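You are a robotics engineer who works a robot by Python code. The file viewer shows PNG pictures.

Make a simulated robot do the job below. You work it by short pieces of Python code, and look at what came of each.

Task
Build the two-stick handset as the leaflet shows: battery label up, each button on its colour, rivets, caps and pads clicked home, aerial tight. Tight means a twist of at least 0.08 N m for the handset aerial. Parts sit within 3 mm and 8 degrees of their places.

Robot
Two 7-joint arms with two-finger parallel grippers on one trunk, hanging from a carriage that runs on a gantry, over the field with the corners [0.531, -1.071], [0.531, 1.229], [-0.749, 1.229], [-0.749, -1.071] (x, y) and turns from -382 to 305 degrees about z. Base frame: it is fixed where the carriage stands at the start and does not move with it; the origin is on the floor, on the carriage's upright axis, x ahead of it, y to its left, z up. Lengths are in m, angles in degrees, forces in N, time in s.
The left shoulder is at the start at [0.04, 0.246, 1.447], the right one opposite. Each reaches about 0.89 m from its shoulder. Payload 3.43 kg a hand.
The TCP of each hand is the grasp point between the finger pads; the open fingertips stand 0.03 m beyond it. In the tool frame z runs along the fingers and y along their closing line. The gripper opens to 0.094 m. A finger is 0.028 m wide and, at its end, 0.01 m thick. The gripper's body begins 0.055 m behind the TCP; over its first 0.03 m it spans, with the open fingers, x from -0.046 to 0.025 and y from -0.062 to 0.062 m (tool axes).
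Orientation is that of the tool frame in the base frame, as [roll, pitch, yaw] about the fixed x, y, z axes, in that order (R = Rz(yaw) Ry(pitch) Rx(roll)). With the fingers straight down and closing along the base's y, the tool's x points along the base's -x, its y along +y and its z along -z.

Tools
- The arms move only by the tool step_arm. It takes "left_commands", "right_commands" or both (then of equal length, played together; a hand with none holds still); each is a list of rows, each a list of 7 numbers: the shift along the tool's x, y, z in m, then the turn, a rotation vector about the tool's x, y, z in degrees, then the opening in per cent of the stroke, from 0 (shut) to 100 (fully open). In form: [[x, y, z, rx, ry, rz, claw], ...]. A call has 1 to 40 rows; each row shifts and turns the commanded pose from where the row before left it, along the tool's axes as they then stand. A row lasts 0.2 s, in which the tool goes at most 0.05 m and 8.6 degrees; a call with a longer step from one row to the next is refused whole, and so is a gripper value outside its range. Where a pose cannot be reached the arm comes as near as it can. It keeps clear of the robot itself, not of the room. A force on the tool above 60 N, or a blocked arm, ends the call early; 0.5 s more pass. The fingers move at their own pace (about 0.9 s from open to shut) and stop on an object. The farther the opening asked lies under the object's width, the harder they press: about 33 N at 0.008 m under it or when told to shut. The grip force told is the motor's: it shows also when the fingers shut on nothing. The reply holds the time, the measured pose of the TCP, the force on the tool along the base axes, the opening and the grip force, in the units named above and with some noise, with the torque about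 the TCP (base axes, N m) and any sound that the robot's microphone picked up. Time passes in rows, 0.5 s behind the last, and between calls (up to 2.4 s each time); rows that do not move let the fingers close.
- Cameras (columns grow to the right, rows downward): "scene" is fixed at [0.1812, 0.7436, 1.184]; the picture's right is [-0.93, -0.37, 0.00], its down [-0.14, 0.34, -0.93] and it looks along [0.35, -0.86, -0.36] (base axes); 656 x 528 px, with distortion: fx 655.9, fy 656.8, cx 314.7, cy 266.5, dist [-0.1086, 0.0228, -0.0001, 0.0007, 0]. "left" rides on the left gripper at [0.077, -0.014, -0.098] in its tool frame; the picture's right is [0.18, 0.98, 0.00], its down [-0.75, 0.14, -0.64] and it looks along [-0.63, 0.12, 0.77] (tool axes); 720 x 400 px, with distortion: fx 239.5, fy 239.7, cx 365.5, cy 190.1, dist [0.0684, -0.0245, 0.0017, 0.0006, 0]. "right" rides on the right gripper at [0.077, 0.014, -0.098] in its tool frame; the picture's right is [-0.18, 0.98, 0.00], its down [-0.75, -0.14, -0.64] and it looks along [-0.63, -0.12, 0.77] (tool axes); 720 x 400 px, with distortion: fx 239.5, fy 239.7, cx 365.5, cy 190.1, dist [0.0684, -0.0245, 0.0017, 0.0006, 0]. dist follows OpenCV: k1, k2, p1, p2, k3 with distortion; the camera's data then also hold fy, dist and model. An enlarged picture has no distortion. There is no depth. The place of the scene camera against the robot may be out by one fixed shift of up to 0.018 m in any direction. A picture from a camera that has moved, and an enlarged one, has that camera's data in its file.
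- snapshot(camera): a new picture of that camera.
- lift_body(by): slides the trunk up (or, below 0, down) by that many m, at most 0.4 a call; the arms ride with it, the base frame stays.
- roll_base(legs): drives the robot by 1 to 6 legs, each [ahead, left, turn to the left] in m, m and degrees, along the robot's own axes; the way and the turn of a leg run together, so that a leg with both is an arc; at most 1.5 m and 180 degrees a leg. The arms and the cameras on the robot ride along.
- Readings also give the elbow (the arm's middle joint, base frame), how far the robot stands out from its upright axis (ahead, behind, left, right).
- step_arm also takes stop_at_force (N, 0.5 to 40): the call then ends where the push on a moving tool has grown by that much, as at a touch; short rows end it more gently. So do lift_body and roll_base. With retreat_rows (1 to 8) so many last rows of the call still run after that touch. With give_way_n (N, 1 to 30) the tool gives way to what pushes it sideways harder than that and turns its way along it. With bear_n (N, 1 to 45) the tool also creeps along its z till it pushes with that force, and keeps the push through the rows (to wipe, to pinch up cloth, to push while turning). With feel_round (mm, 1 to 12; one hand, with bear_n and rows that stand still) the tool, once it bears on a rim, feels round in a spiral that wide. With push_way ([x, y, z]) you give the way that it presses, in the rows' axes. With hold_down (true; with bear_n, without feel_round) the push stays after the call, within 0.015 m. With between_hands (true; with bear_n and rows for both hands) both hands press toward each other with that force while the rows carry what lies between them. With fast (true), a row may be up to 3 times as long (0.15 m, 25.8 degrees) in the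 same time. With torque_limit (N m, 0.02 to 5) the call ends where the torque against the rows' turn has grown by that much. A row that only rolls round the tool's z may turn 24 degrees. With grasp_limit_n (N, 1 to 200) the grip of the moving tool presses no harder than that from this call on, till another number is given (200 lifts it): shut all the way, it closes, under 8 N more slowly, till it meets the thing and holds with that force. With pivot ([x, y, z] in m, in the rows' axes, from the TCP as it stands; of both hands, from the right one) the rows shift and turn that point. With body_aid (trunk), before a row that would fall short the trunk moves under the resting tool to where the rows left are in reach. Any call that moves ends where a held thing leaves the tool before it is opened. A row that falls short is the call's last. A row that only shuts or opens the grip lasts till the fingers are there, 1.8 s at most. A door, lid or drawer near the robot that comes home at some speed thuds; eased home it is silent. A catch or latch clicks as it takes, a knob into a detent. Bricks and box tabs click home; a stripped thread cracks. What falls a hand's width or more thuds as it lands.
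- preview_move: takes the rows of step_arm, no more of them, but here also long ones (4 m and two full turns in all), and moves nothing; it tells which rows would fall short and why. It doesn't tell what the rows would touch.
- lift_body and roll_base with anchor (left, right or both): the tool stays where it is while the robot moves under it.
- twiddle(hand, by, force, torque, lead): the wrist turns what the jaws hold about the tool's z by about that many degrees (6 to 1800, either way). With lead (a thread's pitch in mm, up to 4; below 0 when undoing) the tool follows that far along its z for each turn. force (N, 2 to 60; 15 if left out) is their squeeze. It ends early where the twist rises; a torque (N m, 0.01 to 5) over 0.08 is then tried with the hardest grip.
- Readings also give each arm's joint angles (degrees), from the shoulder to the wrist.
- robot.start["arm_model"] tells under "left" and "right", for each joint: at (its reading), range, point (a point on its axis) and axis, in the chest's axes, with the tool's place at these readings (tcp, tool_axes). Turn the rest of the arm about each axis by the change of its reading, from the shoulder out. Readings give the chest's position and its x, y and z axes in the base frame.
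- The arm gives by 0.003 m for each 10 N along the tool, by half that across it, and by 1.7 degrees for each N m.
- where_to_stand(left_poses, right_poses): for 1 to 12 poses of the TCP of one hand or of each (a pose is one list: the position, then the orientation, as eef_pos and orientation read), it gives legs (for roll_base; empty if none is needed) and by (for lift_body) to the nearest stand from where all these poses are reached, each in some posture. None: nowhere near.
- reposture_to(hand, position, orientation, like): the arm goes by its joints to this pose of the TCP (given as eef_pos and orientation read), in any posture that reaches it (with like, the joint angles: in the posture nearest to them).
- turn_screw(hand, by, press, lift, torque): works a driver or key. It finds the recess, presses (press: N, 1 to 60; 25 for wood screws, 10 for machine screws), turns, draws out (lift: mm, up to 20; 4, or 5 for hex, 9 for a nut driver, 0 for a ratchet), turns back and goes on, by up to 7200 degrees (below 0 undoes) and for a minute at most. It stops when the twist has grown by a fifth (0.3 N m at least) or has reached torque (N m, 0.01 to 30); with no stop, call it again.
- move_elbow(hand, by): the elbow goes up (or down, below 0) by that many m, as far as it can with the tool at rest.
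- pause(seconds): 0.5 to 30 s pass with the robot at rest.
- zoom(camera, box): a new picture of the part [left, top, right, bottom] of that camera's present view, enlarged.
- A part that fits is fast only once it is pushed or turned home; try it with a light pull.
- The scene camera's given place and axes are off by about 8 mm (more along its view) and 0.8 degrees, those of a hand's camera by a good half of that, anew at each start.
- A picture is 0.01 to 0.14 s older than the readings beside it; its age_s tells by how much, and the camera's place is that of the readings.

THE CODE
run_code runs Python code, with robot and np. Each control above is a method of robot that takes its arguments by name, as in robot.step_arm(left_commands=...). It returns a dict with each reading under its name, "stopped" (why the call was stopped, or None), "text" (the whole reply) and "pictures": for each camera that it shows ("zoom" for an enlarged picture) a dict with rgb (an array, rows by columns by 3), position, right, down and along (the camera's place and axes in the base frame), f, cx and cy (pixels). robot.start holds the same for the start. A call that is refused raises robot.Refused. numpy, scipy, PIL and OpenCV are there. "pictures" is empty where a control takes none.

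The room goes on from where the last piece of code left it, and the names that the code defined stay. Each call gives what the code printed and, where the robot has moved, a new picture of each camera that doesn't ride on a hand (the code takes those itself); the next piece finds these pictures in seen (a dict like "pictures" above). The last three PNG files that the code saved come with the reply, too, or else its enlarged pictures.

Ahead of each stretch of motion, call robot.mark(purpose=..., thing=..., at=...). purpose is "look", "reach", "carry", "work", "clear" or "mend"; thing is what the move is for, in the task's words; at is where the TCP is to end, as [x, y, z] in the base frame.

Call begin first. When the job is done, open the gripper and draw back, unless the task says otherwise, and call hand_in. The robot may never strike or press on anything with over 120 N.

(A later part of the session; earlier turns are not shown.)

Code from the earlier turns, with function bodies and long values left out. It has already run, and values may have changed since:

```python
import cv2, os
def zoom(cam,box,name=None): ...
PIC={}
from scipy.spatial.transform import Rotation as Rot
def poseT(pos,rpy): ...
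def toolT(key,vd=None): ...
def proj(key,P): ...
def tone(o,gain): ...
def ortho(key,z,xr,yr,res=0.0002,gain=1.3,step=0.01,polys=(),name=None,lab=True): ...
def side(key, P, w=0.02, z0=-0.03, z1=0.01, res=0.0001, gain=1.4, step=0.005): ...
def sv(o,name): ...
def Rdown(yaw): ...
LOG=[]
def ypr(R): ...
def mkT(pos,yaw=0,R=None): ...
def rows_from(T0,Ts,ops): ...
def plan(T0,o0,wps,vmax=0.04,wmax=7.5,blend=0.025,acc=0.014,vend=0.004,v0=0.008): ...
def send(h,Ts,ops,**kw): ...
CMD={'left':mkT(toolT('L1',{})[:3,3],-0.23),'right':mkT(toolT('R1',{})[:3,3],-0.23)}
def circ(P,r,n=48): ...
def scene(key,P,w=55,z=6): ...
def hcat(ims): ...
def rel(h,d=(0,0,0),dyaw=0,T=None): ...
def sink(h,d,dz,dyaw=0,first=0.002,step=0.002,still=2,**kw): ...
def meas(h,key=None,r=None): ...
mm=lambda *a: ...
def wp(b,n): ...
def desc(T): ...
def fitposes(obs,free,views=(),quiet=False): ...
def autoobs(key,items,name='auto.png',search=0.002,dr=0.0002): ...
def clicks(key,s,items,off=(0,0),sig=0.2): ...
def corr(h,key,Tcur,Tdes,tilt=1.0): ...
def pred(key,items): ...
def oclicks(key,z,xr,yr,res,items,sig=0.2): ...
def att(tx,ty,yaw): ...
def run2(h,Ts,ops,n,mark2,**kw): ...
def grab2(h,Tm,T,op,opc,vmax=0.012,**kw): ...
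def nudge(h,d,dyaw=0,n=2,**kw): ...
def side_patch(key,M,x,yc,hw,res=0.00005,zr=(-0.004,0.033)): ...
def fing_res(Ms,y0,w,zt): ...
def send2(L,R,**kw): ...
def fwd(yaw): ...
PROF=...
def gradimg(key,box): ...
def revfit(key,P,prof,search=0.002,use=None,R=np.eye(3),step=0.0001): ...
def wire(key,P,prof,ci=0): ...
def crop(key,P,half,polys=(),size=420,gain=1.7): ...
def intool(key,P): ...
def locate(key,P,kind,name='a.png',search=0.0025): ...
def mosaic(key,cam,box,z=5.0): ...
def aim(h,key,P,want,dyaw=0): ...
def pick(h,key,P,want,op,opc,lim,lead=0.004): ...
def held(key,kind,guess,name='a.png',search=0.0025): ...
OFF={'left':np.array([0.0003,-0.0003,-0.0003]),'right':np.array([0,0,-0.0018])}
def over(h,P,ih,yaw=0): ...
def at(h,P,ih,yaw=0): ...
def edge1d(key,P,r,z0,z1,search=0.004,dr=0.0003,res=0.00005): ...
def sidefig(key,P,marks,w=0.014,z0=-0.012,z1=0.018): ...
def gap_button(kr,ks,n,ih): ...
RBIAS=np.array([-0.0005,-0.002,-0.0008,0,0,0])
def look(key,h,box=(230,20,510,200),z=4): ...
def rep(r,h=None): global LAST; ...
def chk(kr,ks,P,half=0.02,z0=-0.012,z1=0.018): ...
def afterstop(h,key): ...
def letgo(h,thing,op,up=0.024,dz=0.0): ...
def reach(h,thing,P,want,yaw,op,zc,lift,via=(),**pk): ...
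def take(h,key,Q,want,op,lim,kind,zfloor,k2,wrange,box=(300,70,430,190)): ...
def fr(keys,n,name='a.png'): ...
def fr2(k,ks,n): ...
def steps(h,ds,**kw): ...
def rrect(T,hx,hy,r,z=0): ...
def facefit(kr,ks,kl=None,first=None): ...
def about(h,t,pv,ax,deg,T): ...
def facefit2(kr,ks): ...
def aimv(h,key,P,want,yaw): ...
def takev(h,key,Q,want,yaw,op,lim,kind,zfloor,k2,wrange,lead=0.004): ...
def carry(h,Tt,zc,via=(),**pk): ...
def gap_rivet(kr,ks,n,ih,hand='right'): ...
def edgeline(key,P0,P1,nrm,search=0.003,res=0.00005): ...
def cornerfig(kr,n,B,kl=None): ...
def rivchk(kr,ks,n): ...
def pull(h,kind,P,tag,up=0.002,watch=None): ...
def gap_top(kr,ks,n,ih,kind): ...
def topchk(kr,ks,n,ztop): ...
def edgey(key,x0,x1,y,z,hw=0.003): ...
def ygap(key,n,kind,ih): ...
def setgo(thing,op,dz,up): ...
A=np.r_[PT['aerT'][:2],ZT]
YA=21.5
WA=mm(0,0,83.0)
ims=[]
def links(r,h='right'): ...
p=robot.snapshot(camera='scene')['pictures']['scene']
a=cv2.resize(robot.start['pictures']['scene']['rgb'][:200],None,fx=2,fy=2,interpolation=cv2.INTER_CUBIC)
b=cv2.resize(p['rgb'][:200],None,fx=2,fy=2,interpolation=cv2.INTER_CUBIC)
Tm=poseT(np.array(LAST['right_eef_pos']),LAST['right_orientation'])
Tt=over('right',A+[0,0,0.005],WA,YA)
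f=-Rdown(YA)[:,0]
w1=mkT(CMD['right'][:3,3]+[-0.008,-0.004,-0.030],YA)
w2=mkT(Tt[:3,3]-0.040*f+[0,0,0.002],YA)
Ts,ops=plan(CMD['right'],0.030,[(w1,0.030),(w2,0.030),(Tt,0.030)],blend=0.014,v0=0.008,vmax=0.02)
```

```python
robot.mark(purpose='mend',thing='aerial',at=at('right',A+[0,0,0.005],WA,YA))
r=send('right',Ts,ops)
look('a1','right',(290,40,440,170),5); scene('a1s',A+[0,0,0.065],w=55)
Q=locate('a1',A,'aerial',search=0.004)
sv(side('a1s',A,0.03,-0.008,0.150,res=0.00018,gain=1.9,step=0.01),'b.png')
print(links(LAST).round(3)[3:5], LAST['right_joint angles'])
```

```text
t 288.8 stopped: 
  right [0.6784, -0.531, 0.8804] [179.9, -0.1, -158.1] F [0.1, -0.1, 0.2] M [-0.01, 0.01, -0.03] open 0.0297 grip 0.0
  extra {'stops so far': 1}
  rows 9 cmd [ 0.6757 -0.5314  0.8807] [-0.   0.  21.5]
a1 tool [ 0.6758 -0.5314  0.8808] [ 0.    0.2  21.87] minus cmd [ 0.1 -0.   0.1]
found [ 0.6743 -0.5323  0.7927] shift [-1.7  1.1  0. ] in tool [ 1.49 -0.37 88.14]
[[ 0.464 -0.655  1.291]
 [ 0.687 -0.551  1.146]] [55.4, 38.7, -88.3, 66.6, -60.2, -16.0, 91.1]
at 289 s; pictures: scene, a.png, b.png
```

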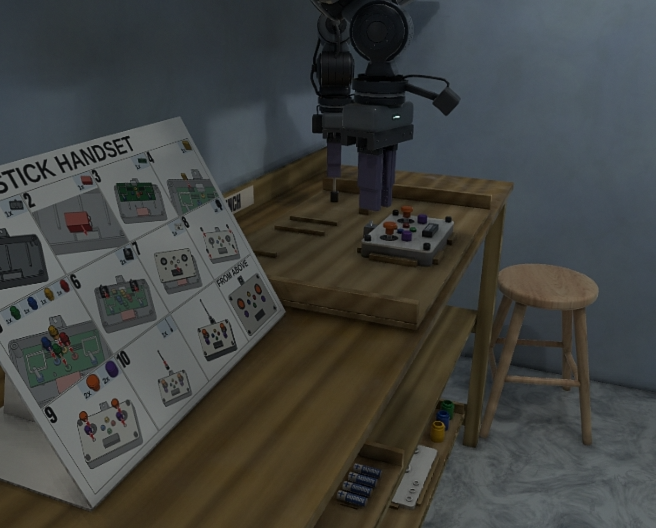

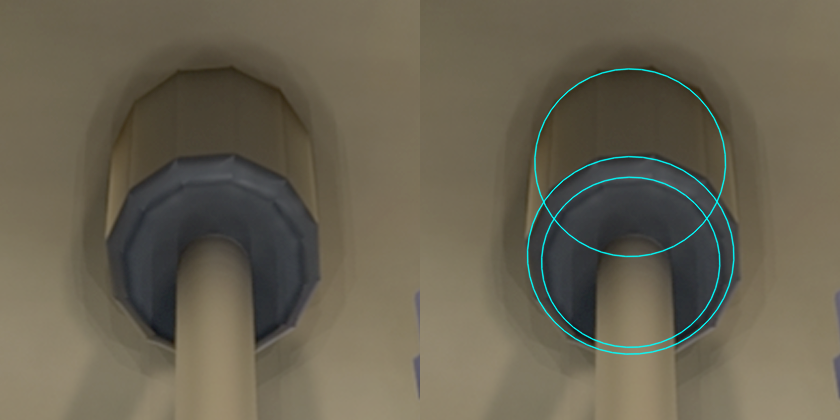

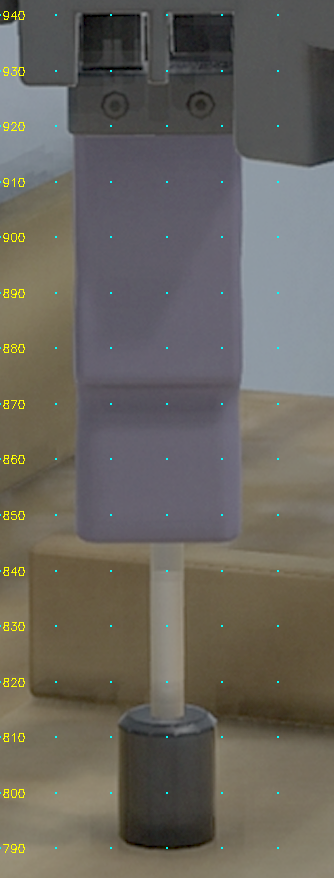

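```python
robot.mark(purpose='reach',thing='aerial',at=at('right',A,WA,YA))
d=Rdown(YA)@np.array([0.0011,-0.0001,0.0048]); nudge('right',d)
look('a2','right',(290,40,440,170),5); scene('a2s',A+[0,0,0.065],w=55)
Q=locate('a2',A,'aerial',search=0.004)
c,rr,e=edge1d('a2s',A,0.003,0.03,0.042,0.003,dr=0.0004); cf,rf,_=edge1d('a2s',A,0.0147,0.055,0.068,0.004,dr=0.0008); print('rod',c*1e3,'finger',cf*1e3,rf*1e3,'off',(c-cf)*1e3)
sv(side('a2s',A,0.03,-0.008,0.150,res=0.00018,gain=1.9,step=0.01),'b.png')
```

```text
t 289.5 stopped: 
  right [0.6763, -0.5317, 0.8753] [180.0, -0.1, -158.1] F [0.1, -0.4, 0.1] M [-0.01, -0.02, 0.01] open 0.0297 grip 0.1
  extra {'stops so far': 1}
  rows 3 cmd [ 0.6747 -0.5319  0.8759] [-0.   0.  21.5]
a2 tool [ 0.6768 -0.5324  0.8771] [ 0.08  0.07 21.82] minus cmd [ 2.1 -0.5  1.2]
found [ 0.6769 -0.5323  0.7927] shift [0.9 1.1 0. ] in tool [-0.22 -0.08 84.43]
rod -1.8214596497756474e-14 finger -0.050000000000023984 14.849999999999993 off 0.05000000000000577
at 290 s; pictures: scene, a.png, b.png
```

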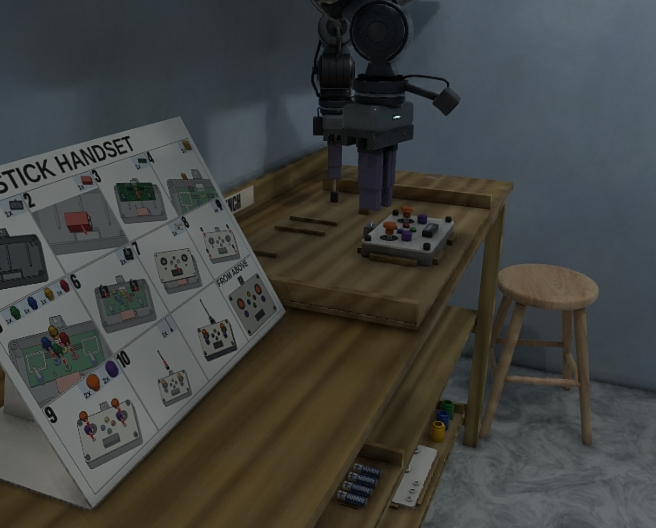

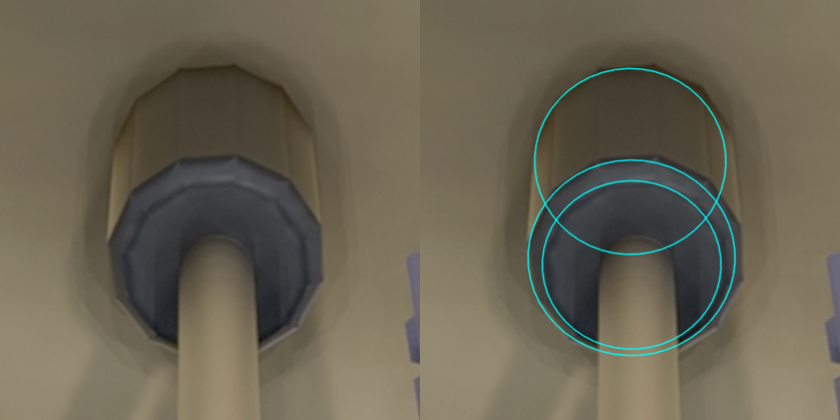

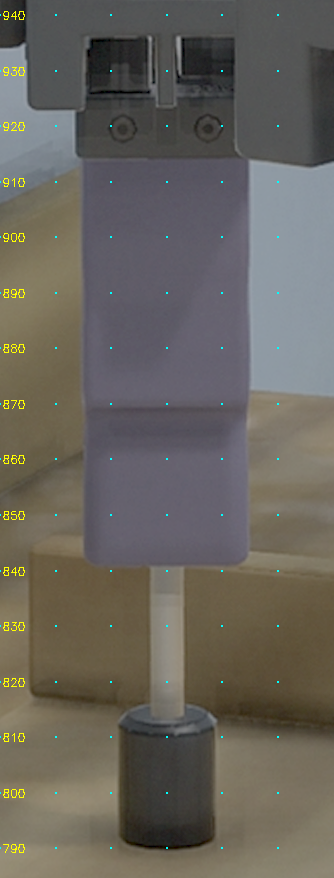

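```python
PROF['aerial']=[(0.0088,0.0),(0.0088,0.0198),(0.0076,0.021)]
r=send('right',[CMD['right'].copy()],[0.0],grasp_limit_n=200)
look('a3','right',(290,40,440,170),5); scene('a3s',A+[0,0,0.065],w=55)
IH=held('a3','aerial',mm(0,0,83.8)); print(IH)
for r_,z0,z1 in ((0.0086,0.003,0.016),(0.003,0.024,0.032),(0.003,0.036,0.044),(0.0147,0.056,0.068)):
    c,rr,e=edge1d('a3s',A,r_,z0,z1,0.003,dr=0.0005); print(z0,z1,round(c*1e3,2),round(rr*1e3,2))
sv(side('a3s',A,0.03,-0.008,0.150,res=0.00018,gain=1.9,step=0.01),'b.png')
sv(tone(PIC['a3']['rgb'],1.5),'c.png')
```

```text
t 290.3 stopped: 
  right [0.6763, -0.5316, 0.8752] [180.0, -0.1, -158.1] F [-0.08, -0.16, 0.12] M [0.0, -0.01, 0.0] open 0.005 grip 33.1
  extra {'stops so far': 1}
  rows 1 cmd [ 0.6747 -0.5319  0.8759] [-0.   0.  21.5]
a3 tool [ 0.6769 -0.5323  0.8771] [ 0.1   0.07 21.83] minus cmd [ 2.2 -0.4  1.2]
found [ 0.6766 -0.5323  0.7933] shift [-0.2 -0.1  0. ] in tool [ 0.22 -0.02 83.8 ]
[ 0.0002 -0.      0.0838]
0.003 0.016 -0.0 8.65
0.024 0.032 -0.0 3.0
0.036 0.044 -0.05 3.0
0.056 0.068 -0.3 14.75
at 290 s; pictures: scene, a.png, b.png, c.png
```

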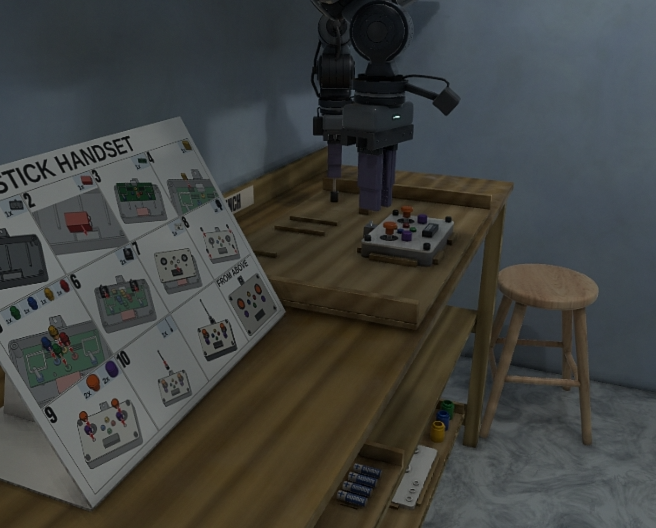

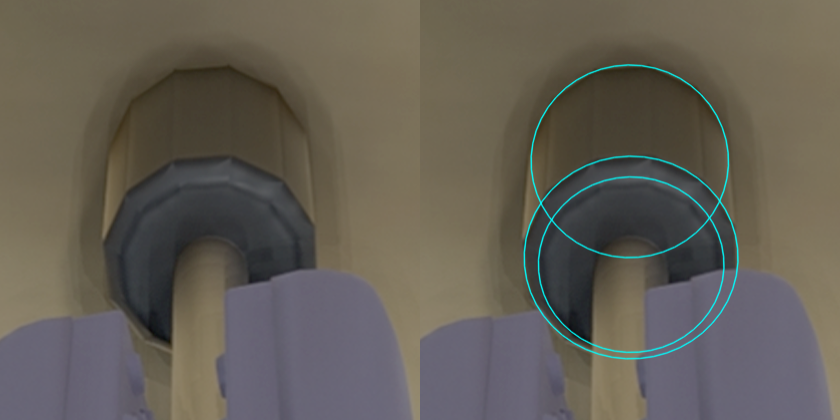

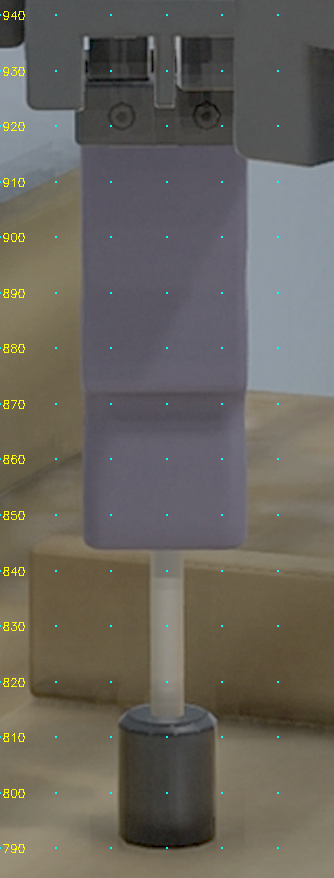

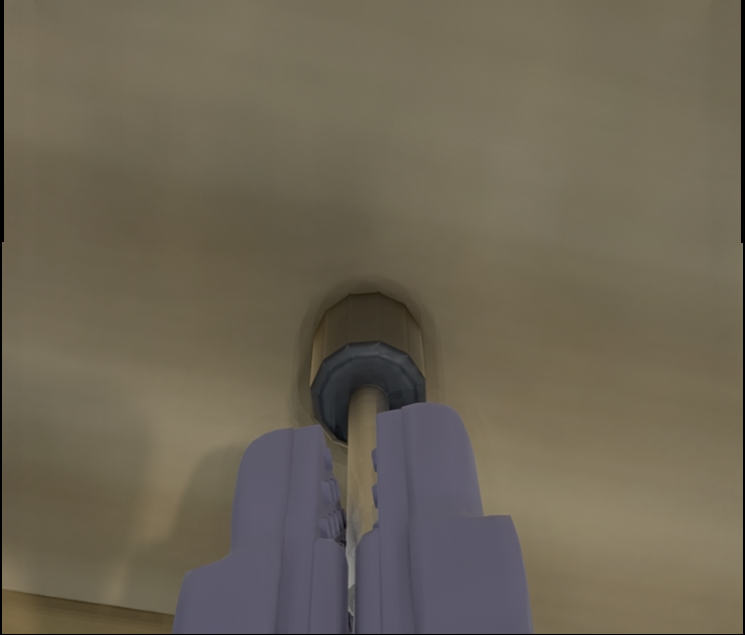

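```python
YS=75
ST=np.array([0.5226,-0.3228,0.8283])
IH=mm(0.2,0,83.8)
robot.mark(purpose='carry',thing='aerial',at=at('right',ST-[0,0,0.004],IH,YS))
Tt=over('right',ST+[-0.0003,-0.0015,0.009],IH,YS)
w1=rel('right',[-0.001,0.001,0.013]); w2=mkT(Tt[:3,3]+[0.030,-0.041,0.002],YS-8); w3=Tt
Ts,ops=plan(CMD['right'],0.0,[(w1,0.0),(w2,0.0),(w3,0.0)],blend=0.010,v0=0.006,vmax=0.03)
print(np.array([T[:3,3] for T in Ts]))
pv=robot.preview_move(right_commands=rows_from(CMD['right'],Ts,ops))['text']; print(pv)
assert 'every row is in reach' in pv
r=send('right',Ts,ops); print(links(LAST).round(3)[3:5], LAST['right_joint angles'])
look('a4','right',(290,30,440,150),5); scene('a4s',ST+[0,0,0.01],w=55)
T=toolT('a4'); B=T[:3,:3]@IH+T[:3,3]; B=revfit('a4',B,PROF['aerial'],0.001); print(B, (B-ST)*1e3)
sv(hcat([crop('a4',ST-[0,0,0.002],0.02,wire('a4',B,PROF['aerial'])+[(proj('a4',circ(ST-[0,0,0.009],0.003)),1)],size=600),sidefig('a4s',ST,[],w=0.016,z0=-0.012,z1=0.026)]),'a.png')
```

```text
[[ 0.6743 -0.5314  0.8818]
 [ 0.6664 -0.5208  0.891 ]
 [ 0.6492 -0.4972  0.8958]
 [ 0.6321 -0.4735  0.9006]
 [ 0.6149 -0.4498  0.9054]
 [ 0.5978 -0.4262  0.9102]
 [ 0.5806 -0.4025  0.9151]
 [ 0.5634 -0.3788  0.9199]
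 [ 0.5462 -0.3551  0.9227]
 [ 0.5324 -0.3363  0.9218]
 [ 0.5244 -0.3253  0.9213]
 [ 0.5221 -0.3221  0.9211]]
every row is in reach
t 293.0 stopped: 
  right [0.5232, -0.3228, 0.9206] [179.9, 0.2, -105.0] F [-0.3, 0.2, -0.3] M [-0.02, 0.01, -0.01] open 0.005 grip 33.4
  extra {'stops so far': 1}
  rows 12 cmd [ 0.5221 -0.3221  0.9211] [-0.  0. 75.]
[[ 0.492 -0.597  1.274]
 [ 0.563 -0.339  1.177]] [57.0, 27.6, -98.8, 100.4, -69.9, -32.7, 83.8]
a4 tool [ 0.5228 -0.3249  0.9206] [ 0.21  0.07 74.97] minus cmd [ 0.7 -2.8 -0.5]
[ 0.5226 -0.325   0.8368] [ 0.0095 -2.193   8.5176]
at 293 s; pictures: scene, a.png
```

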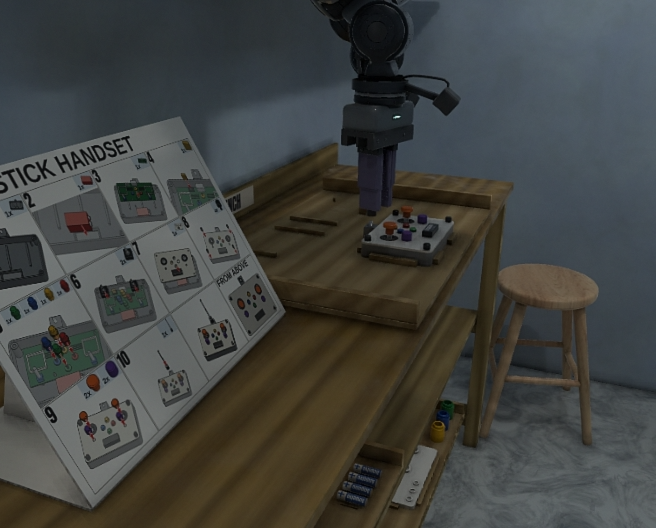

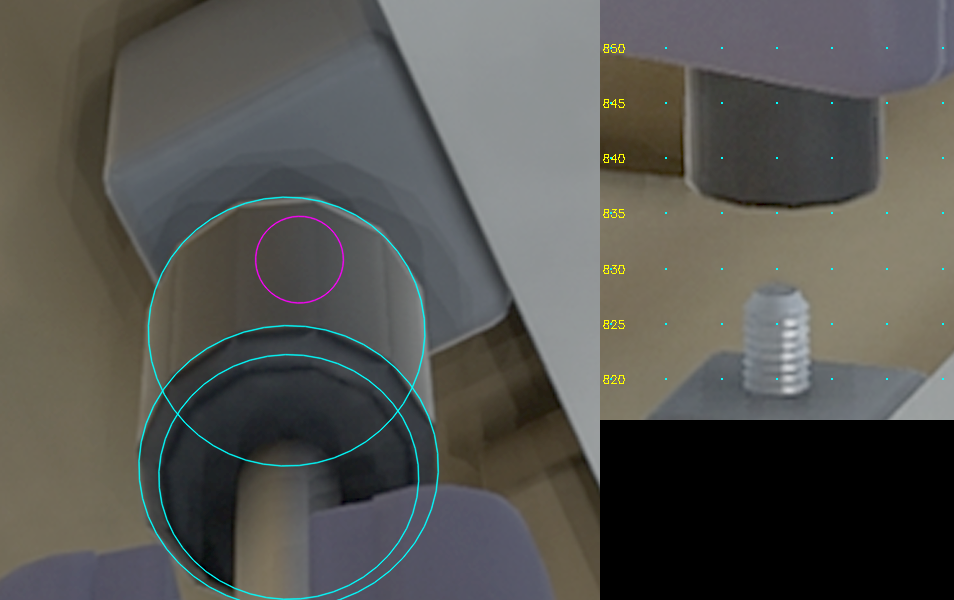

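```python
look('a4w','right',(230,0,620,220),4); look('a4l','left',(60,110,220,220),5)
def studfit(key,verbose=True):
    # rivet heads as seen, then a shift of the face (x,y,z,yaw) that explains them
    obs=[]
    for n in ('F1','F4','F2','F3'):
        P=wp('face',n)-[0,0,0.0114]; c=proj(key,P+[0,0,0.02])[0]; H,W=PIC[key]['rgb'].shape[:2]
        if not(40<c[0]<W-40 and 40<c[1]<H-40): continue
        Qq=revfit(key,P,PROF['rivet'],0.003,use=[1,2,3]); obs.append((n,Qq+[0,0,0.018]))
        if verbose: print(key,n,((Qq-P)*1e3).round(2))
    return obs
o0=studfit('T0'); o1=studfit('a4w')
PROF['stud']=[(0.003,0.0),(0.003,0.0076),(0.0018,0.009)]
S0=revfit('T0',ST-[0,0,0.009],PROF['stud'],0.003); print('stud T0',S0)
sv(tone(PIC['a4w']['rgb'],1.4),'a.png')
sv(hcat([ortho(k,0.8193,(0.503,0.54),(-0.343,-0.303),res=0.00008,step=0.005,gain=1.7,polys=[circ(np.r_[S0[:2],0.8193],0.003)]) for k in ('T0','a4')]),'b.png')
c0,r0,e=edge1d('a4s',ST,0.003,-0.007,-0.002,0.003,dr=0.0002); c1,r1,_=edge1d('a4s',ST,0.0087,0.011,0.016,0.003,dr=0.0004); print(c0,r0,c1,r1,e)
sv(hcat([side('a4l',ST,0.02,-0.02,0.03,res=0.0001,gain=1.8)]),'c.png')
```

```text
a4w tool [ 0.5228 -0.3249  0.9206] [ 0.21  0.07 74.97] minus cmd [ 0.7 -2.8 -0.5]
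a4l tool [ 0.428  -0.0526  0.9661] [  0.14   0.   -14.48] minus cmd [-2.  -2.6  1.1]
T0 F1 [ 0.7 -1.4  0. ]
T0 F4 [-0.1 -0.9  0. ]
a4w F4 [-0.3 -0.7  0. ]
a4w F3 [ 0.1 -0.9  0. ]
stud T0 [ 0.5231 -0.3233  0.8193]
-0.00010000000000001761 0.0029500000000000004 0.00034999999999997967 0.008799999999999997 [-0.9505 -0.3106  0.    ]
at 293 s; pictures: a.png, b.png, c.png
```

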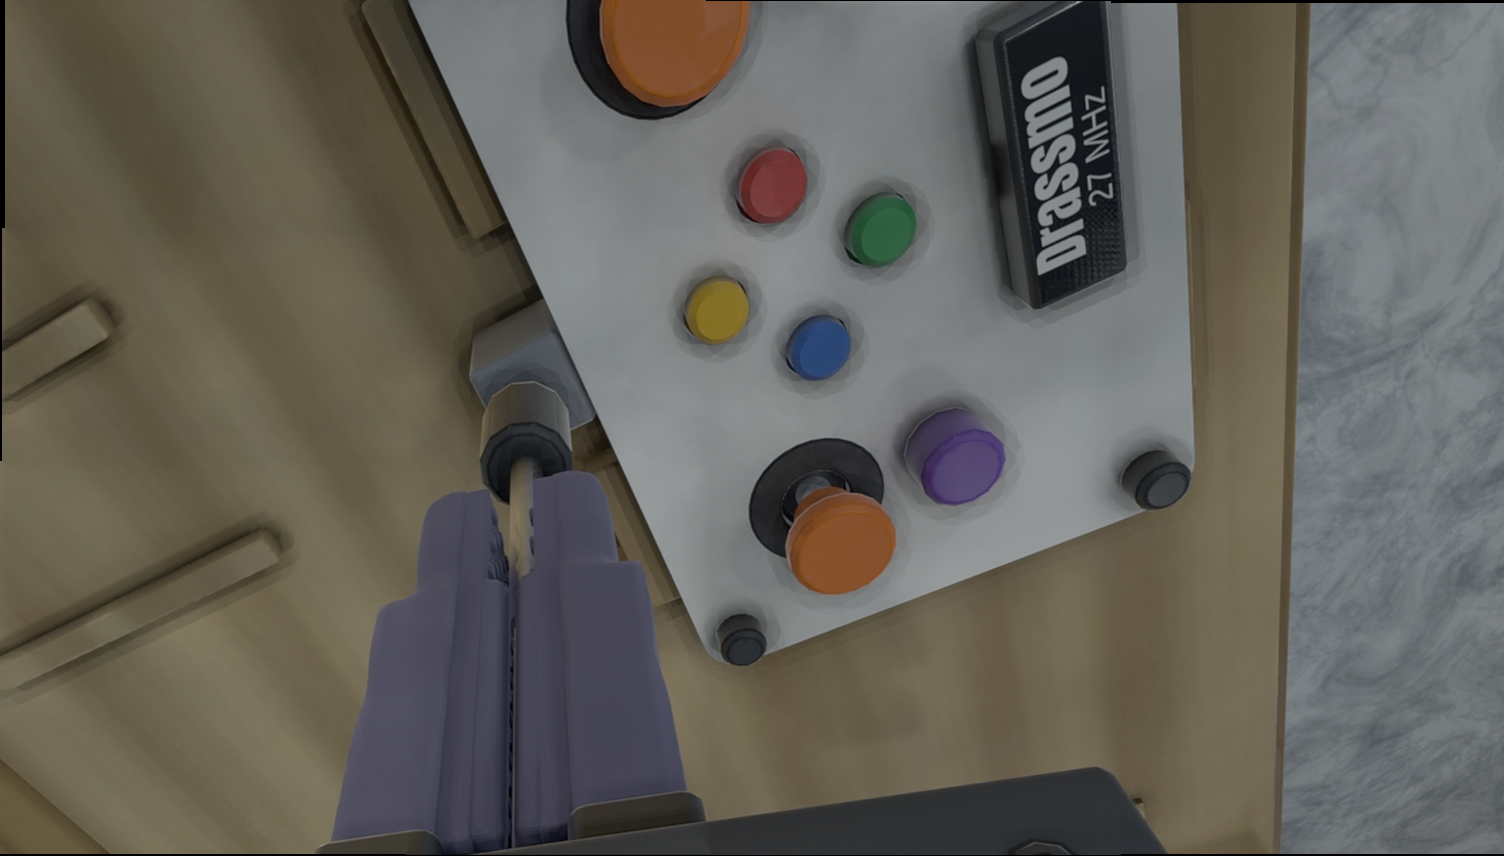

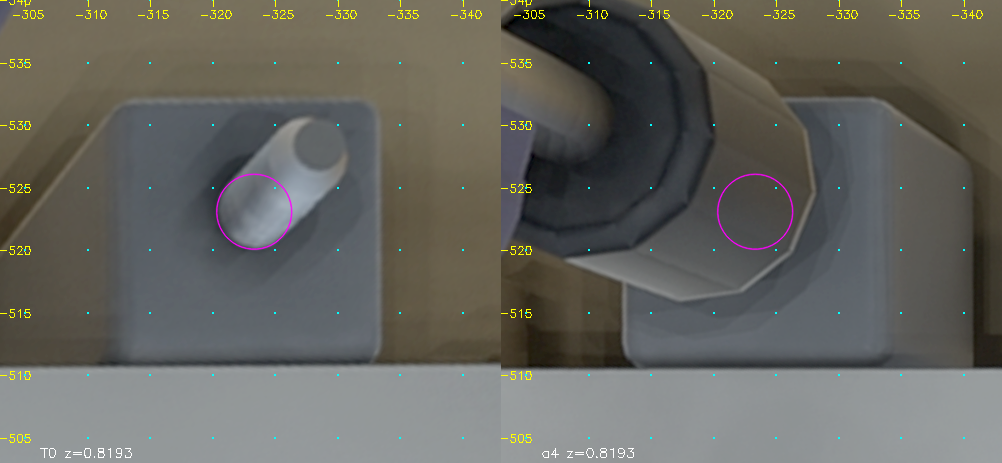

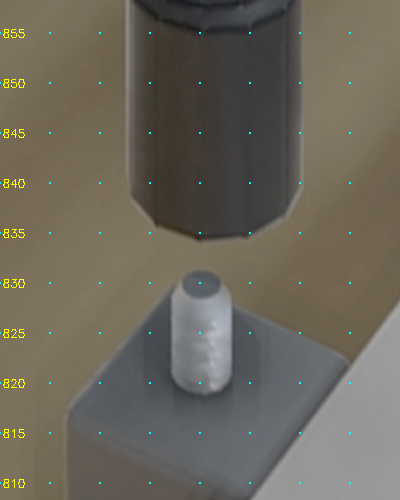

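```python
def aerchk(tag):
    look(tag,'right',(290,30,440,150),5); scene(tag+'s',ST+[0,0,0.005],w=55); look(tag+'l','left',(60,110,220,220),5)
    T=toolT(tag); B=T[:3,:3]@IH+T[:3,3]; B=revfit(tag,B,PROF['aerial'],0.001); print('base',B)
    g=B[2]-ST[2]
    for k in (tag+'s',tag+'l'):
        c0,r0,e=edge1d(k,ST,0.003,-0.0085,-0.0055,0.003,dr=0.0002); c1,r1,_=edge1d(k,ST,0.0087,g+0.003,g+0.011,0.003,dr=0.0003); print(k,'stud-base',round((c0-c1)*1e3,2),round(c0*1e3,2),round(r0*1e3,2),round(r1*1e3,2),e.round(2))
    sv(hcat([ortho(tag,0.8193,(0.503,0.54),(-0.343,-0.303),res=0.000085,step=0.005,gain=1.7,polys=[circ(np.r_[B[:2],0.8193],0.003)]),sidefig(tag+'s',ST,[],w=0.014,z0=-0.014,z1=0.02),sidefig(tag+'l',ST,[],w=0.014,z0=-0.018,z1=0.016)]),'a.png')
    return B
r=sink('right',(0.0003,0.0014),0.006,first=0.002,step=0.002,still=1)
B=aerchk('a5')
```

```text
t 293.9 stopped: 
  right [0.5227, -0.3241, 0.9141] [179.9, 0.2, -105.1] F [-0.3, -0.4, 0.2] M [0.03, 0.02, 0.0] open 0.005 grip 33.1
  extra {'stops so far': 1}
  rows 4 cmd [ 0.5224 -0.3207  0.9151] [-0.  0. 75.]
a5 tool [ 0.521  -0.3237  0.9152] [ 0.27  0.04 74.92] minus cmd [-1.4 -3.   0.1]
a5l tool [ 0.4282 -0.0524  0.9661] [  0.14  -0.   -14.48] minus cmd [-1.8 -2.4  1.1]
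base [ 0.5209 -0.3237  0.8314]
a5s stud-base 0.45 -0.1 2.9 8.8 [-0.95 -0.31  0.  ]
a5l stud-base -0.2 0.15 3.0 8.5 [-0.85 -0.53  0.  ]
at 294 s; pictures: scene, a.png
```

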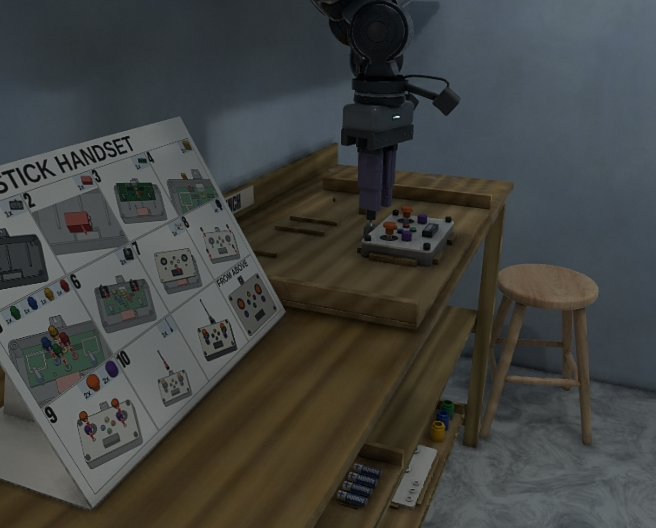

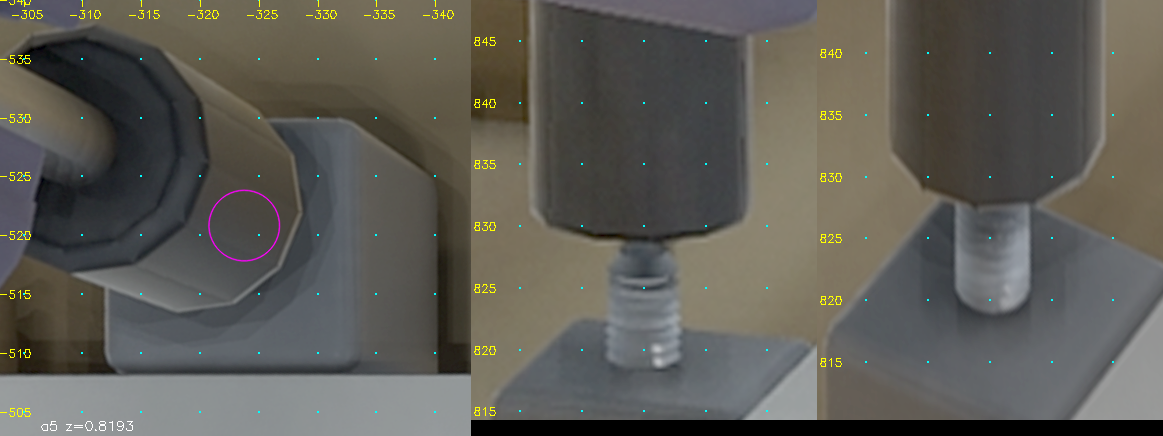

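```python
r=sink('right',(-0.0002,0.0008),0.0125,first=0.0004,step=0.0015,stop_at_force=4)
B=aerchk('a6'); print('depth on stud',(ST[2]-B[2])*1e3)
```

```text
t 296.3 stopped: stopped in row 10 (right hand): the force on the tool changed by as much as was asked; the
  right [0.5237, -0.3211, 0.9081] [179.9, 0.1, -104.5] F [-1.2, -0.2, 0.4] M [-0.08, -0.02, 0.0] open 0.005 grip 33.2
  extra {'stops so far': 1}
  rows 12 cmd [ 0.5222 -0.3199  0.9026] [-0.  0. 75.]
a6 tool [ 0.5223 -0.3218  0.9063] [ 0.01 -0.   75.34] minus cmd [ 0.2 -1.9  3.7]
a6l tool [ 0.428  -0.0526  0.9661] [  0.14   0.   -14.48] minus cmd [-2.  -2.6  1.1]
base [ 0.5223 -0.3222  0.8225]
a6s stud-base 3.15 2.65 3.0 8.55 [-0.95 -0.31  0.  ]
a6l stud-base 1.85 1.9 3.1 8.8 [-0.85 -0.53  0.  ]
depth on stud 5.791157839861505
at 296 s; pictures: scene, a.png
```

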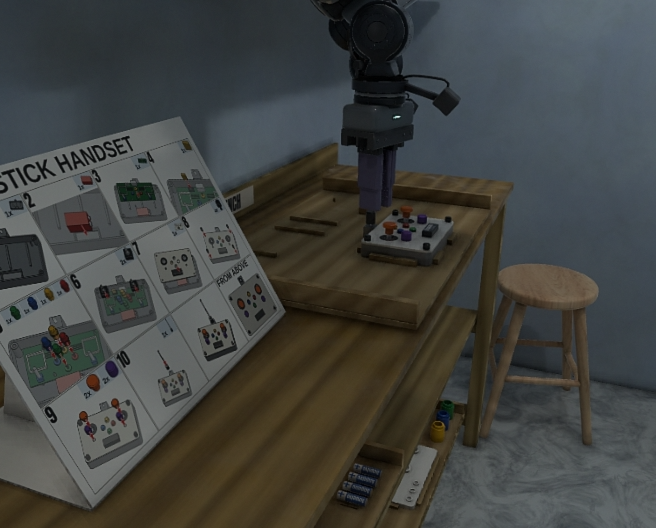

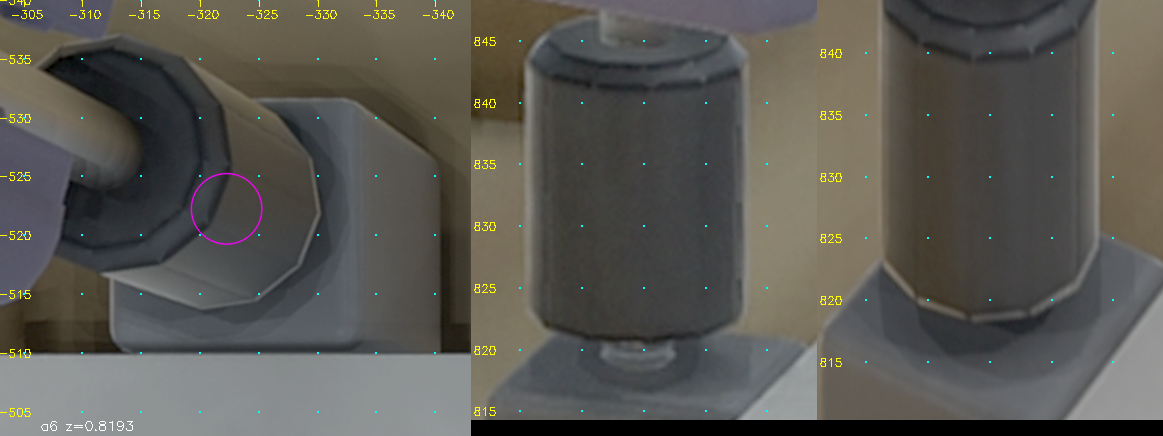

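```python
afterstop('right','a6')
robot.mark(purpose='work',thing='aerial',at=at('right',ST-[0,0,0.009],IH,YS))
print(LAST["right joints allow a turn about the tool's z of"],LAST['right_joint angles'])
Ts=[rel('right',dyaw=-a) for a in (0,10,28,48,66,76,76)]
r=send('right',Ts,[0.0]*len(Ts),bear_n=3)
print(r["right joints allow a turn about the tool's z of"],r['right_joint angles'])
def aerpic(tags):
    scene(tags[-1]+'s',ST+[0,0,0.005],w=55); look(tags[-1]+'l','left',(60,110,220,220),5)
    sv(np.vstack([hcat([sidefig(t+'s',ST,[],w=0.014,z0=-0.014,z1=0.02) for t in tags]),hcat([sidefig(t+'l',ST,[],w=0.014,z0=-0.018,z1=0.016) for t in tags])]),'a.png')
aerpic(['a6','a7'])
```

```text
[100.0, -280.0] [55.9, 26.6, -99.4, 97.8, -68.1, -33.3, 81.6]
t 297.9 stopped: 
  right [0.5242, -0.3214, 0.9079] [180.0, 0.0, 179.4] F [-1.6, -0.4, 4.4] M [-0.09, 0.0, 0.0] open 0.005 grip 32.9
  extra {'stops so far': 1}
  rows 7 cmd [ 0.5222 -0.3199  0.908 ] [-0.  0. -1.]
[20.0, -350.0] [44.8, 27.4, -84.1, 96.2, -76.0, -40.7, 151.7]
a7l tool [ 0.4283 -0.0527  0.9661] [  0.13  -0.01 -14.48] minus cmd [-1.7 -2.7  1.1]
at 298 s; pictures: scene, a.png
```

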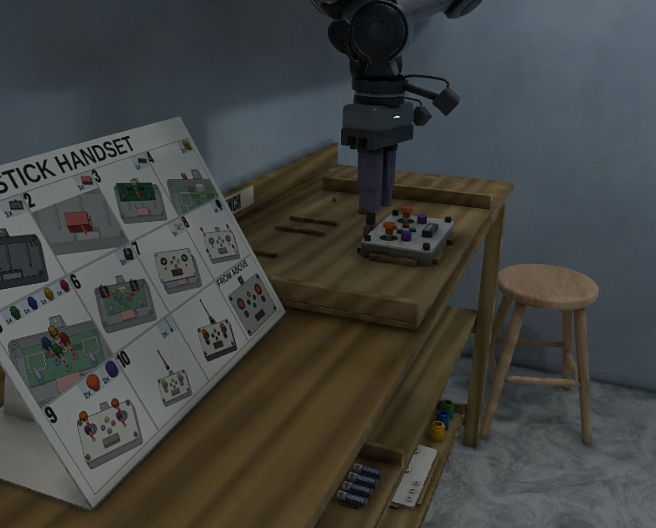

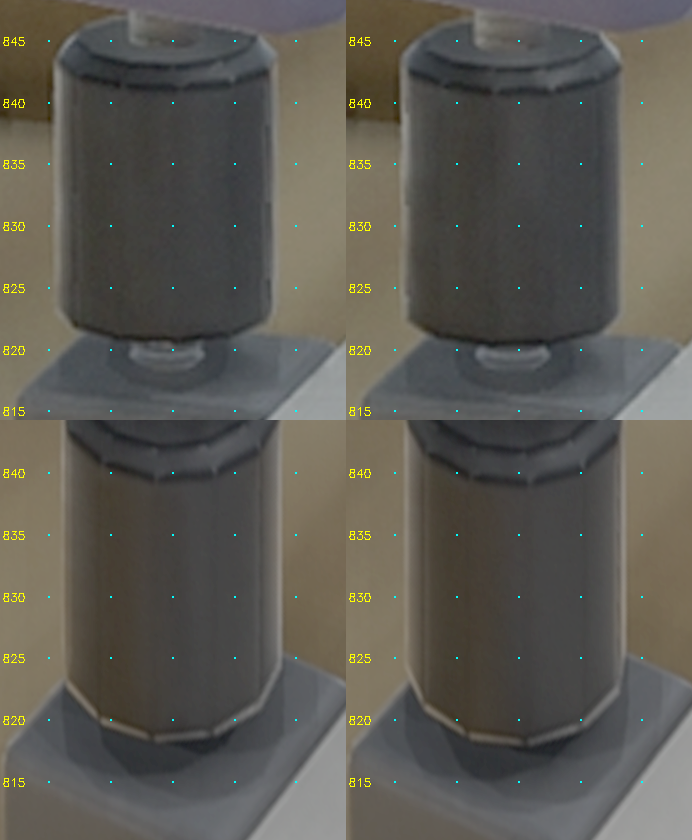

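```python
r=robot.twiddle(hand='right',by=540,force=15,torque=0.12,lead=1.3); rep(r,'right'); print(r['text'][-700:])
aerpic(['a6','a7','a8'])
```

```text
t 333.2 stopped: 
  right [0.523, -0.3211, 0.9041] [180.0, -0.3, 179.0] F [0.05, 0.13, 0.07] M [-0.02, -0.01, -0.05] open 0.0126 grip 0.1
  extra {'stops so far': 1, 'fingers rolled': 540.0, 'strokes': 4}
 125.0, -72.3, -39.5, 156.3]
left_elbow: [0.4649, 0.2262, 1.3044]
right_eef_pos: [0.523, -0.3211, 0.9041]
right_orientation: [180.0, -0.3, 179.0]
right_contact_force: [0.8, 0.4, 0.1]
right_mean force: [0.05, 0.13, 0.07]
right_moment: [-0.02, -0.01, -0.05]
right_opening: 0.0126
right_gripper_force: 0.1
right_joint angles: [33.5, 25.7, -68.2, 94.0, -83.4, -49.1, 146.0]
right_elbow: [0.4123, -0.5894, 1.1908]
trunk travel left (down, up): [-0.603, 0.178]
robot x, y, heading: [0.1907, -0.2165, -0.3]
stands out: [0.449, 0.094, 0.522, 0.444]
chest position: [0.1919, -0.2198, 1.4499]
chest axes: [[1.0, -0.004, 0.0], [0.004, 1.0, 0.0], [0.0, 0.0, 1.0]]
stops so far: 1
fingers rolled: 540.0
strokes: 4
a8l tool [ 0.4282 -0.0526  0.9661] [  0.14  -0.   -14.48] minus cmd [-1.8 -2.6  1.1]
at 333 s; pictures: scene, a.png
```

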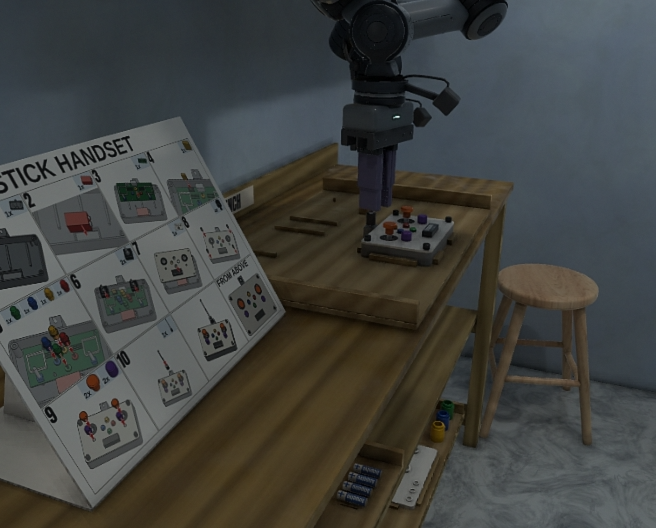

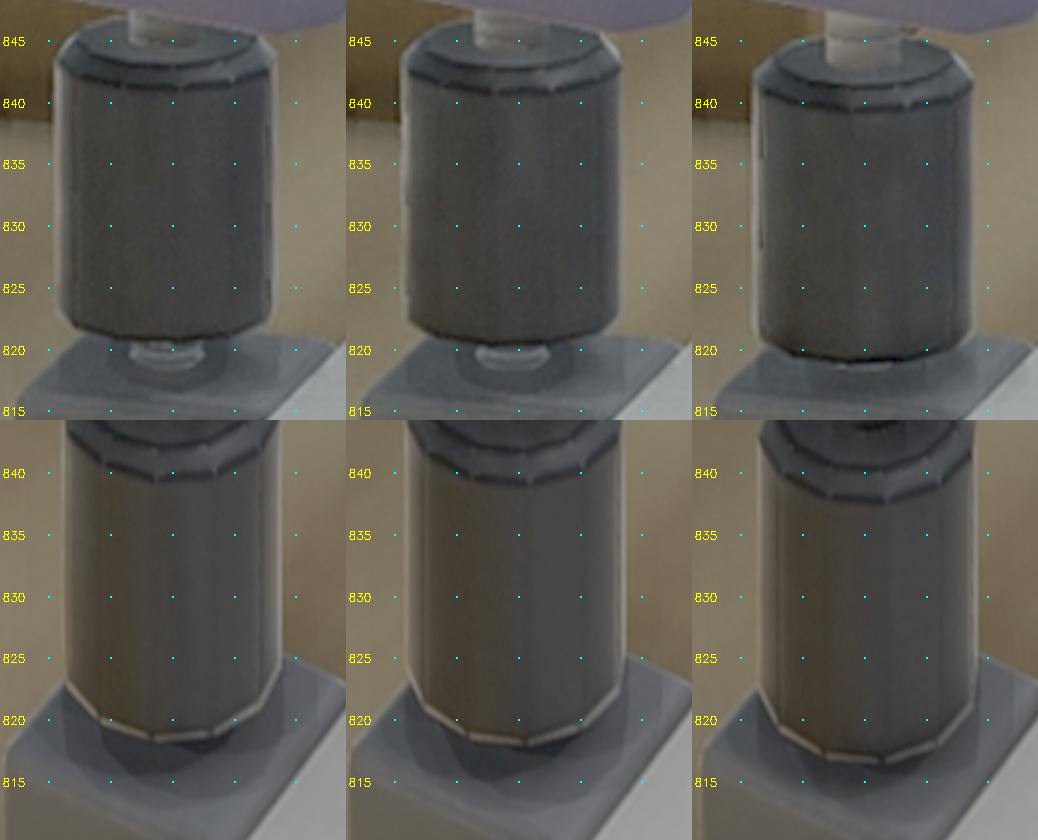

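```python
r=robot.twiddle(hand='right',by=1200,force=15,torque=0.12,lead=1.0); rep(r,'right'); print(r['text'][-900:])
aerpic(['a7','a8','a9'])
```

```text
t 401.2 stopped: 
  right [0.5231, -0.3199, 0.9009] [-179.7, -0.6, 155.9] F [-0.17, -0.17, 0.01] M [-0.02, 0.0, -0.01] open 0.0126 grip 0.0
  extra {'stops so far': 1, 'fingers rolled': 520.0, 'strokes': 10}
5.5]
left_contact_force: [0.3, 0.2, -0.2]
left_mean force: [-0.25, -0.12, -0.01]
left_moment: [0.01, 0.05, 0.03]
left_opening: 0.0161
left_gripper_force: 0.0
left_joint angles: [59.3, 41.5, -105.8, 125.0, -72.3, -39.5, 156.3]
left_elbow: [0.4649, 0.2262, 1.3044]
right_eef_pos: [0.5231, -0.3199, 0.9009]
right_orientation: [-179.7, -0.6, 155.9]
right_contact_force: [-0.8, 0.2, 1.2]
right_mean force: [-0.17, -0.17, 0.01]
right_moment: [-0.02, 0.0, -0.01]
right_opening: 0.0126
right_gripper_force: 0.0
right_joint angles: [32.2, 25.2, -66.7, 93.1, -83.6, -50.0, 167.7]
right_elbow: [0.4115, -0.5851, 1.1885]
trunk travel left (down, up): [-0.603, 0.178]
robot x, y, heading: [0.1907, -0.2165, -0.3]
stands out: [0.449, 0.094, 0.522, 0.443]
chest position: [0.192, -0.2198, 1.4501]
chest axes: [[1.0, -0.004, 0.0], [0.004, 1.0, 0.0], [0.0, 0.0, 1.0]]
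stops so far: 1
fingers rolled: 520.0
strokes: 10
a9l tool [ 0.4283 -0.0526  0.9661] [  0.14  -0.01 -14.48] minus cmd [-1.7 -2.6  1.1]
at 401 s; pictures: scene, a.png
```

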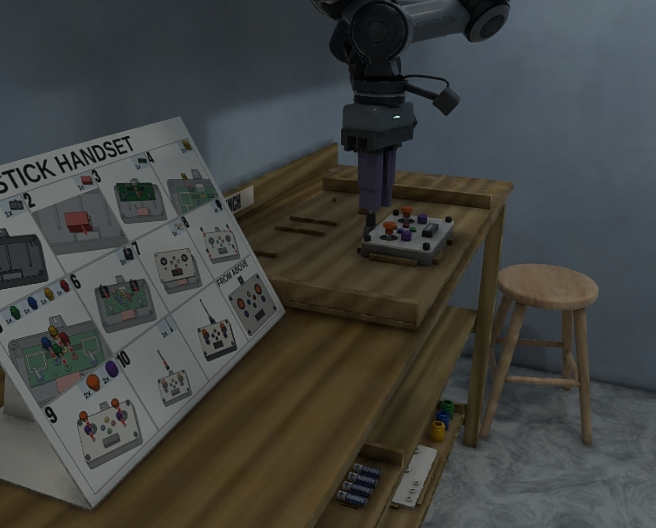

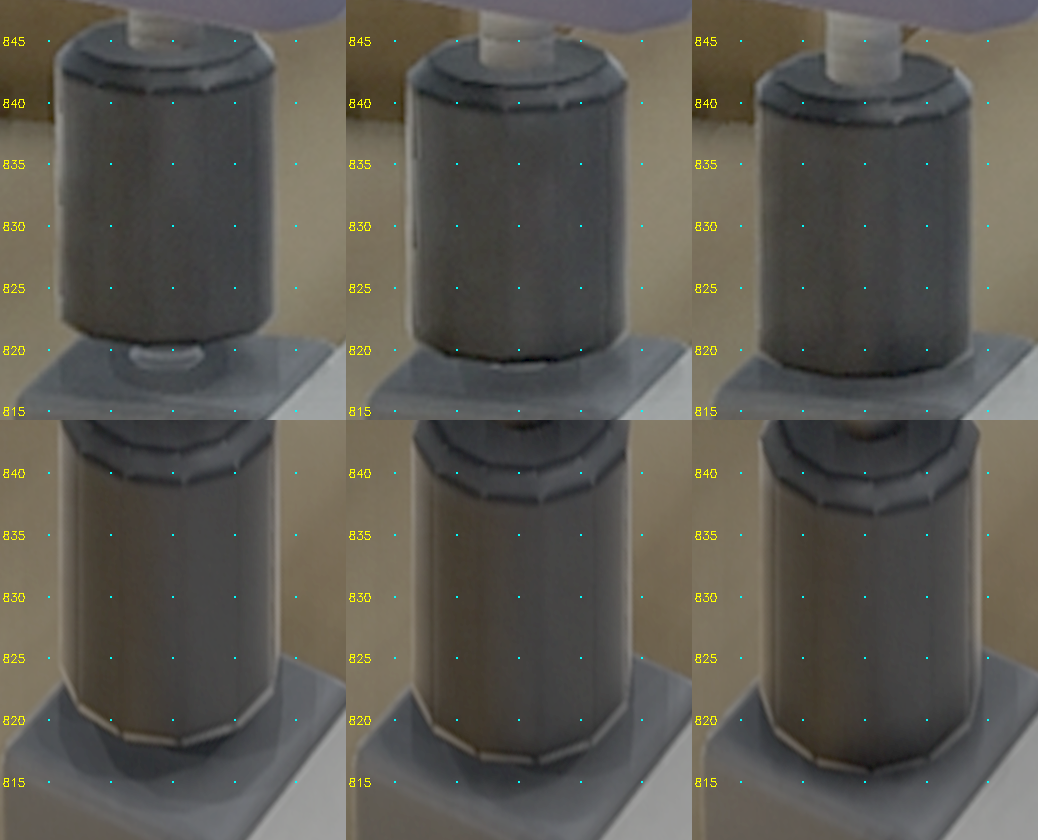

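```python
print(r['text']); print({k:v for k,v in r.items() if k not in ('text','pictures') and not k.startswith('left') and not k.startswith('right')})
look('a9','right',(290,30,440,150),5)
T=toolT('a9'); print(T[:3,3])
P0=ST-[0,0,0.009]
sv(hcat([side('cB0s',P0,0.014,-0.006,0.012,res=0.00005,gain=2.0,step=0.002),side('a9s',P0,0.014,-0.006,0.012,res=0.00005,gain=2.0,step=0.002)]),'a.png')
sv(hcat([crop('a9',P0,0.025,size=600),side('a9l',P0,0.016,-0.012,0.02,res=0.00006,gain=2.0)]),'b.png')
```

```text
t: 401.2
left_eef_pos: [0.4287, -0.0498, 0.9652]
left_orientation: [179.6, 0.0, 165.5]
left_contact_force: [0.3, 0.2, -0.2]
left_mean force: [-0.25, -0.12, -0.01]
left_moment: [0.01, 0.05, 0.03]
left_opening: 0.0161
left_gripper_force: 0.0
left_joint angles: [59.3, 41.5, -105.8, 125.0, -72.3, -39.5, 156.3]
left_elbow: [0.4649, 0.2262, 1.3044]
right_eef_pos: [0.5231, -0.3199, 0.9009]
right_orientation: [-179.7, -0.6, 155.9]
right_contact_force: [-0.8, 0.2, 1.2]
right_mean force: [-0.17, -0.17, 0.01]
right_moment: [-0.02, 0.0, -0.01]
right_opening: 0.0126
right_gripper_force: 0.0
right_joint angles: [32.2, 25.2, -66.7, 93.1, -83.6, -50.0, 167.7]
right_elbow: [0.4115, -0.5851, 1.1885]
trunk travel left (down, up): [-0.603, 0.178]
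robot x, y, heading: [0.1907, -0.2165, -0.3]
stands out: [0.449, 0.094, 0.522, 0.443]
chest position: [0.192, -0.2198, 1.4501]
chest axes: [[1.0, -0.004, 0.0], [0.004, 1.0, 0.0], [0.0, 0.0, 1.0]]
stops so far: 1
fingers rolled: 520.0
strokes: 10
{'stopped': None, 't': 401.2, 'trunk travel left (down, up)': [-0.603, 0.178], 'robot x, y, heading': [0.1907, -0.2165, -0.3], 'stands out': [0.449, 0.094, 0.522, 0.443], 'chest position': [0.192, -0.2198, 1.4501], 'chest axes': [[1.0, -0.004, 0.0], [0.004, 1.0, 0.0], [0.0, 0.0, 1.0]], 'stops so far': 1, 'fingers rolled': 520.0, 'strokes': 10}
a9 tool [ 0.5217 -0.3224  0.9007] [ -0.05   0.72 -24.03] minus cmd [-0.5 -2.5 -7.3]
[ 0.5217 -0.3224  0.9007]
at 401 s; pictures: a.png, b.png
```

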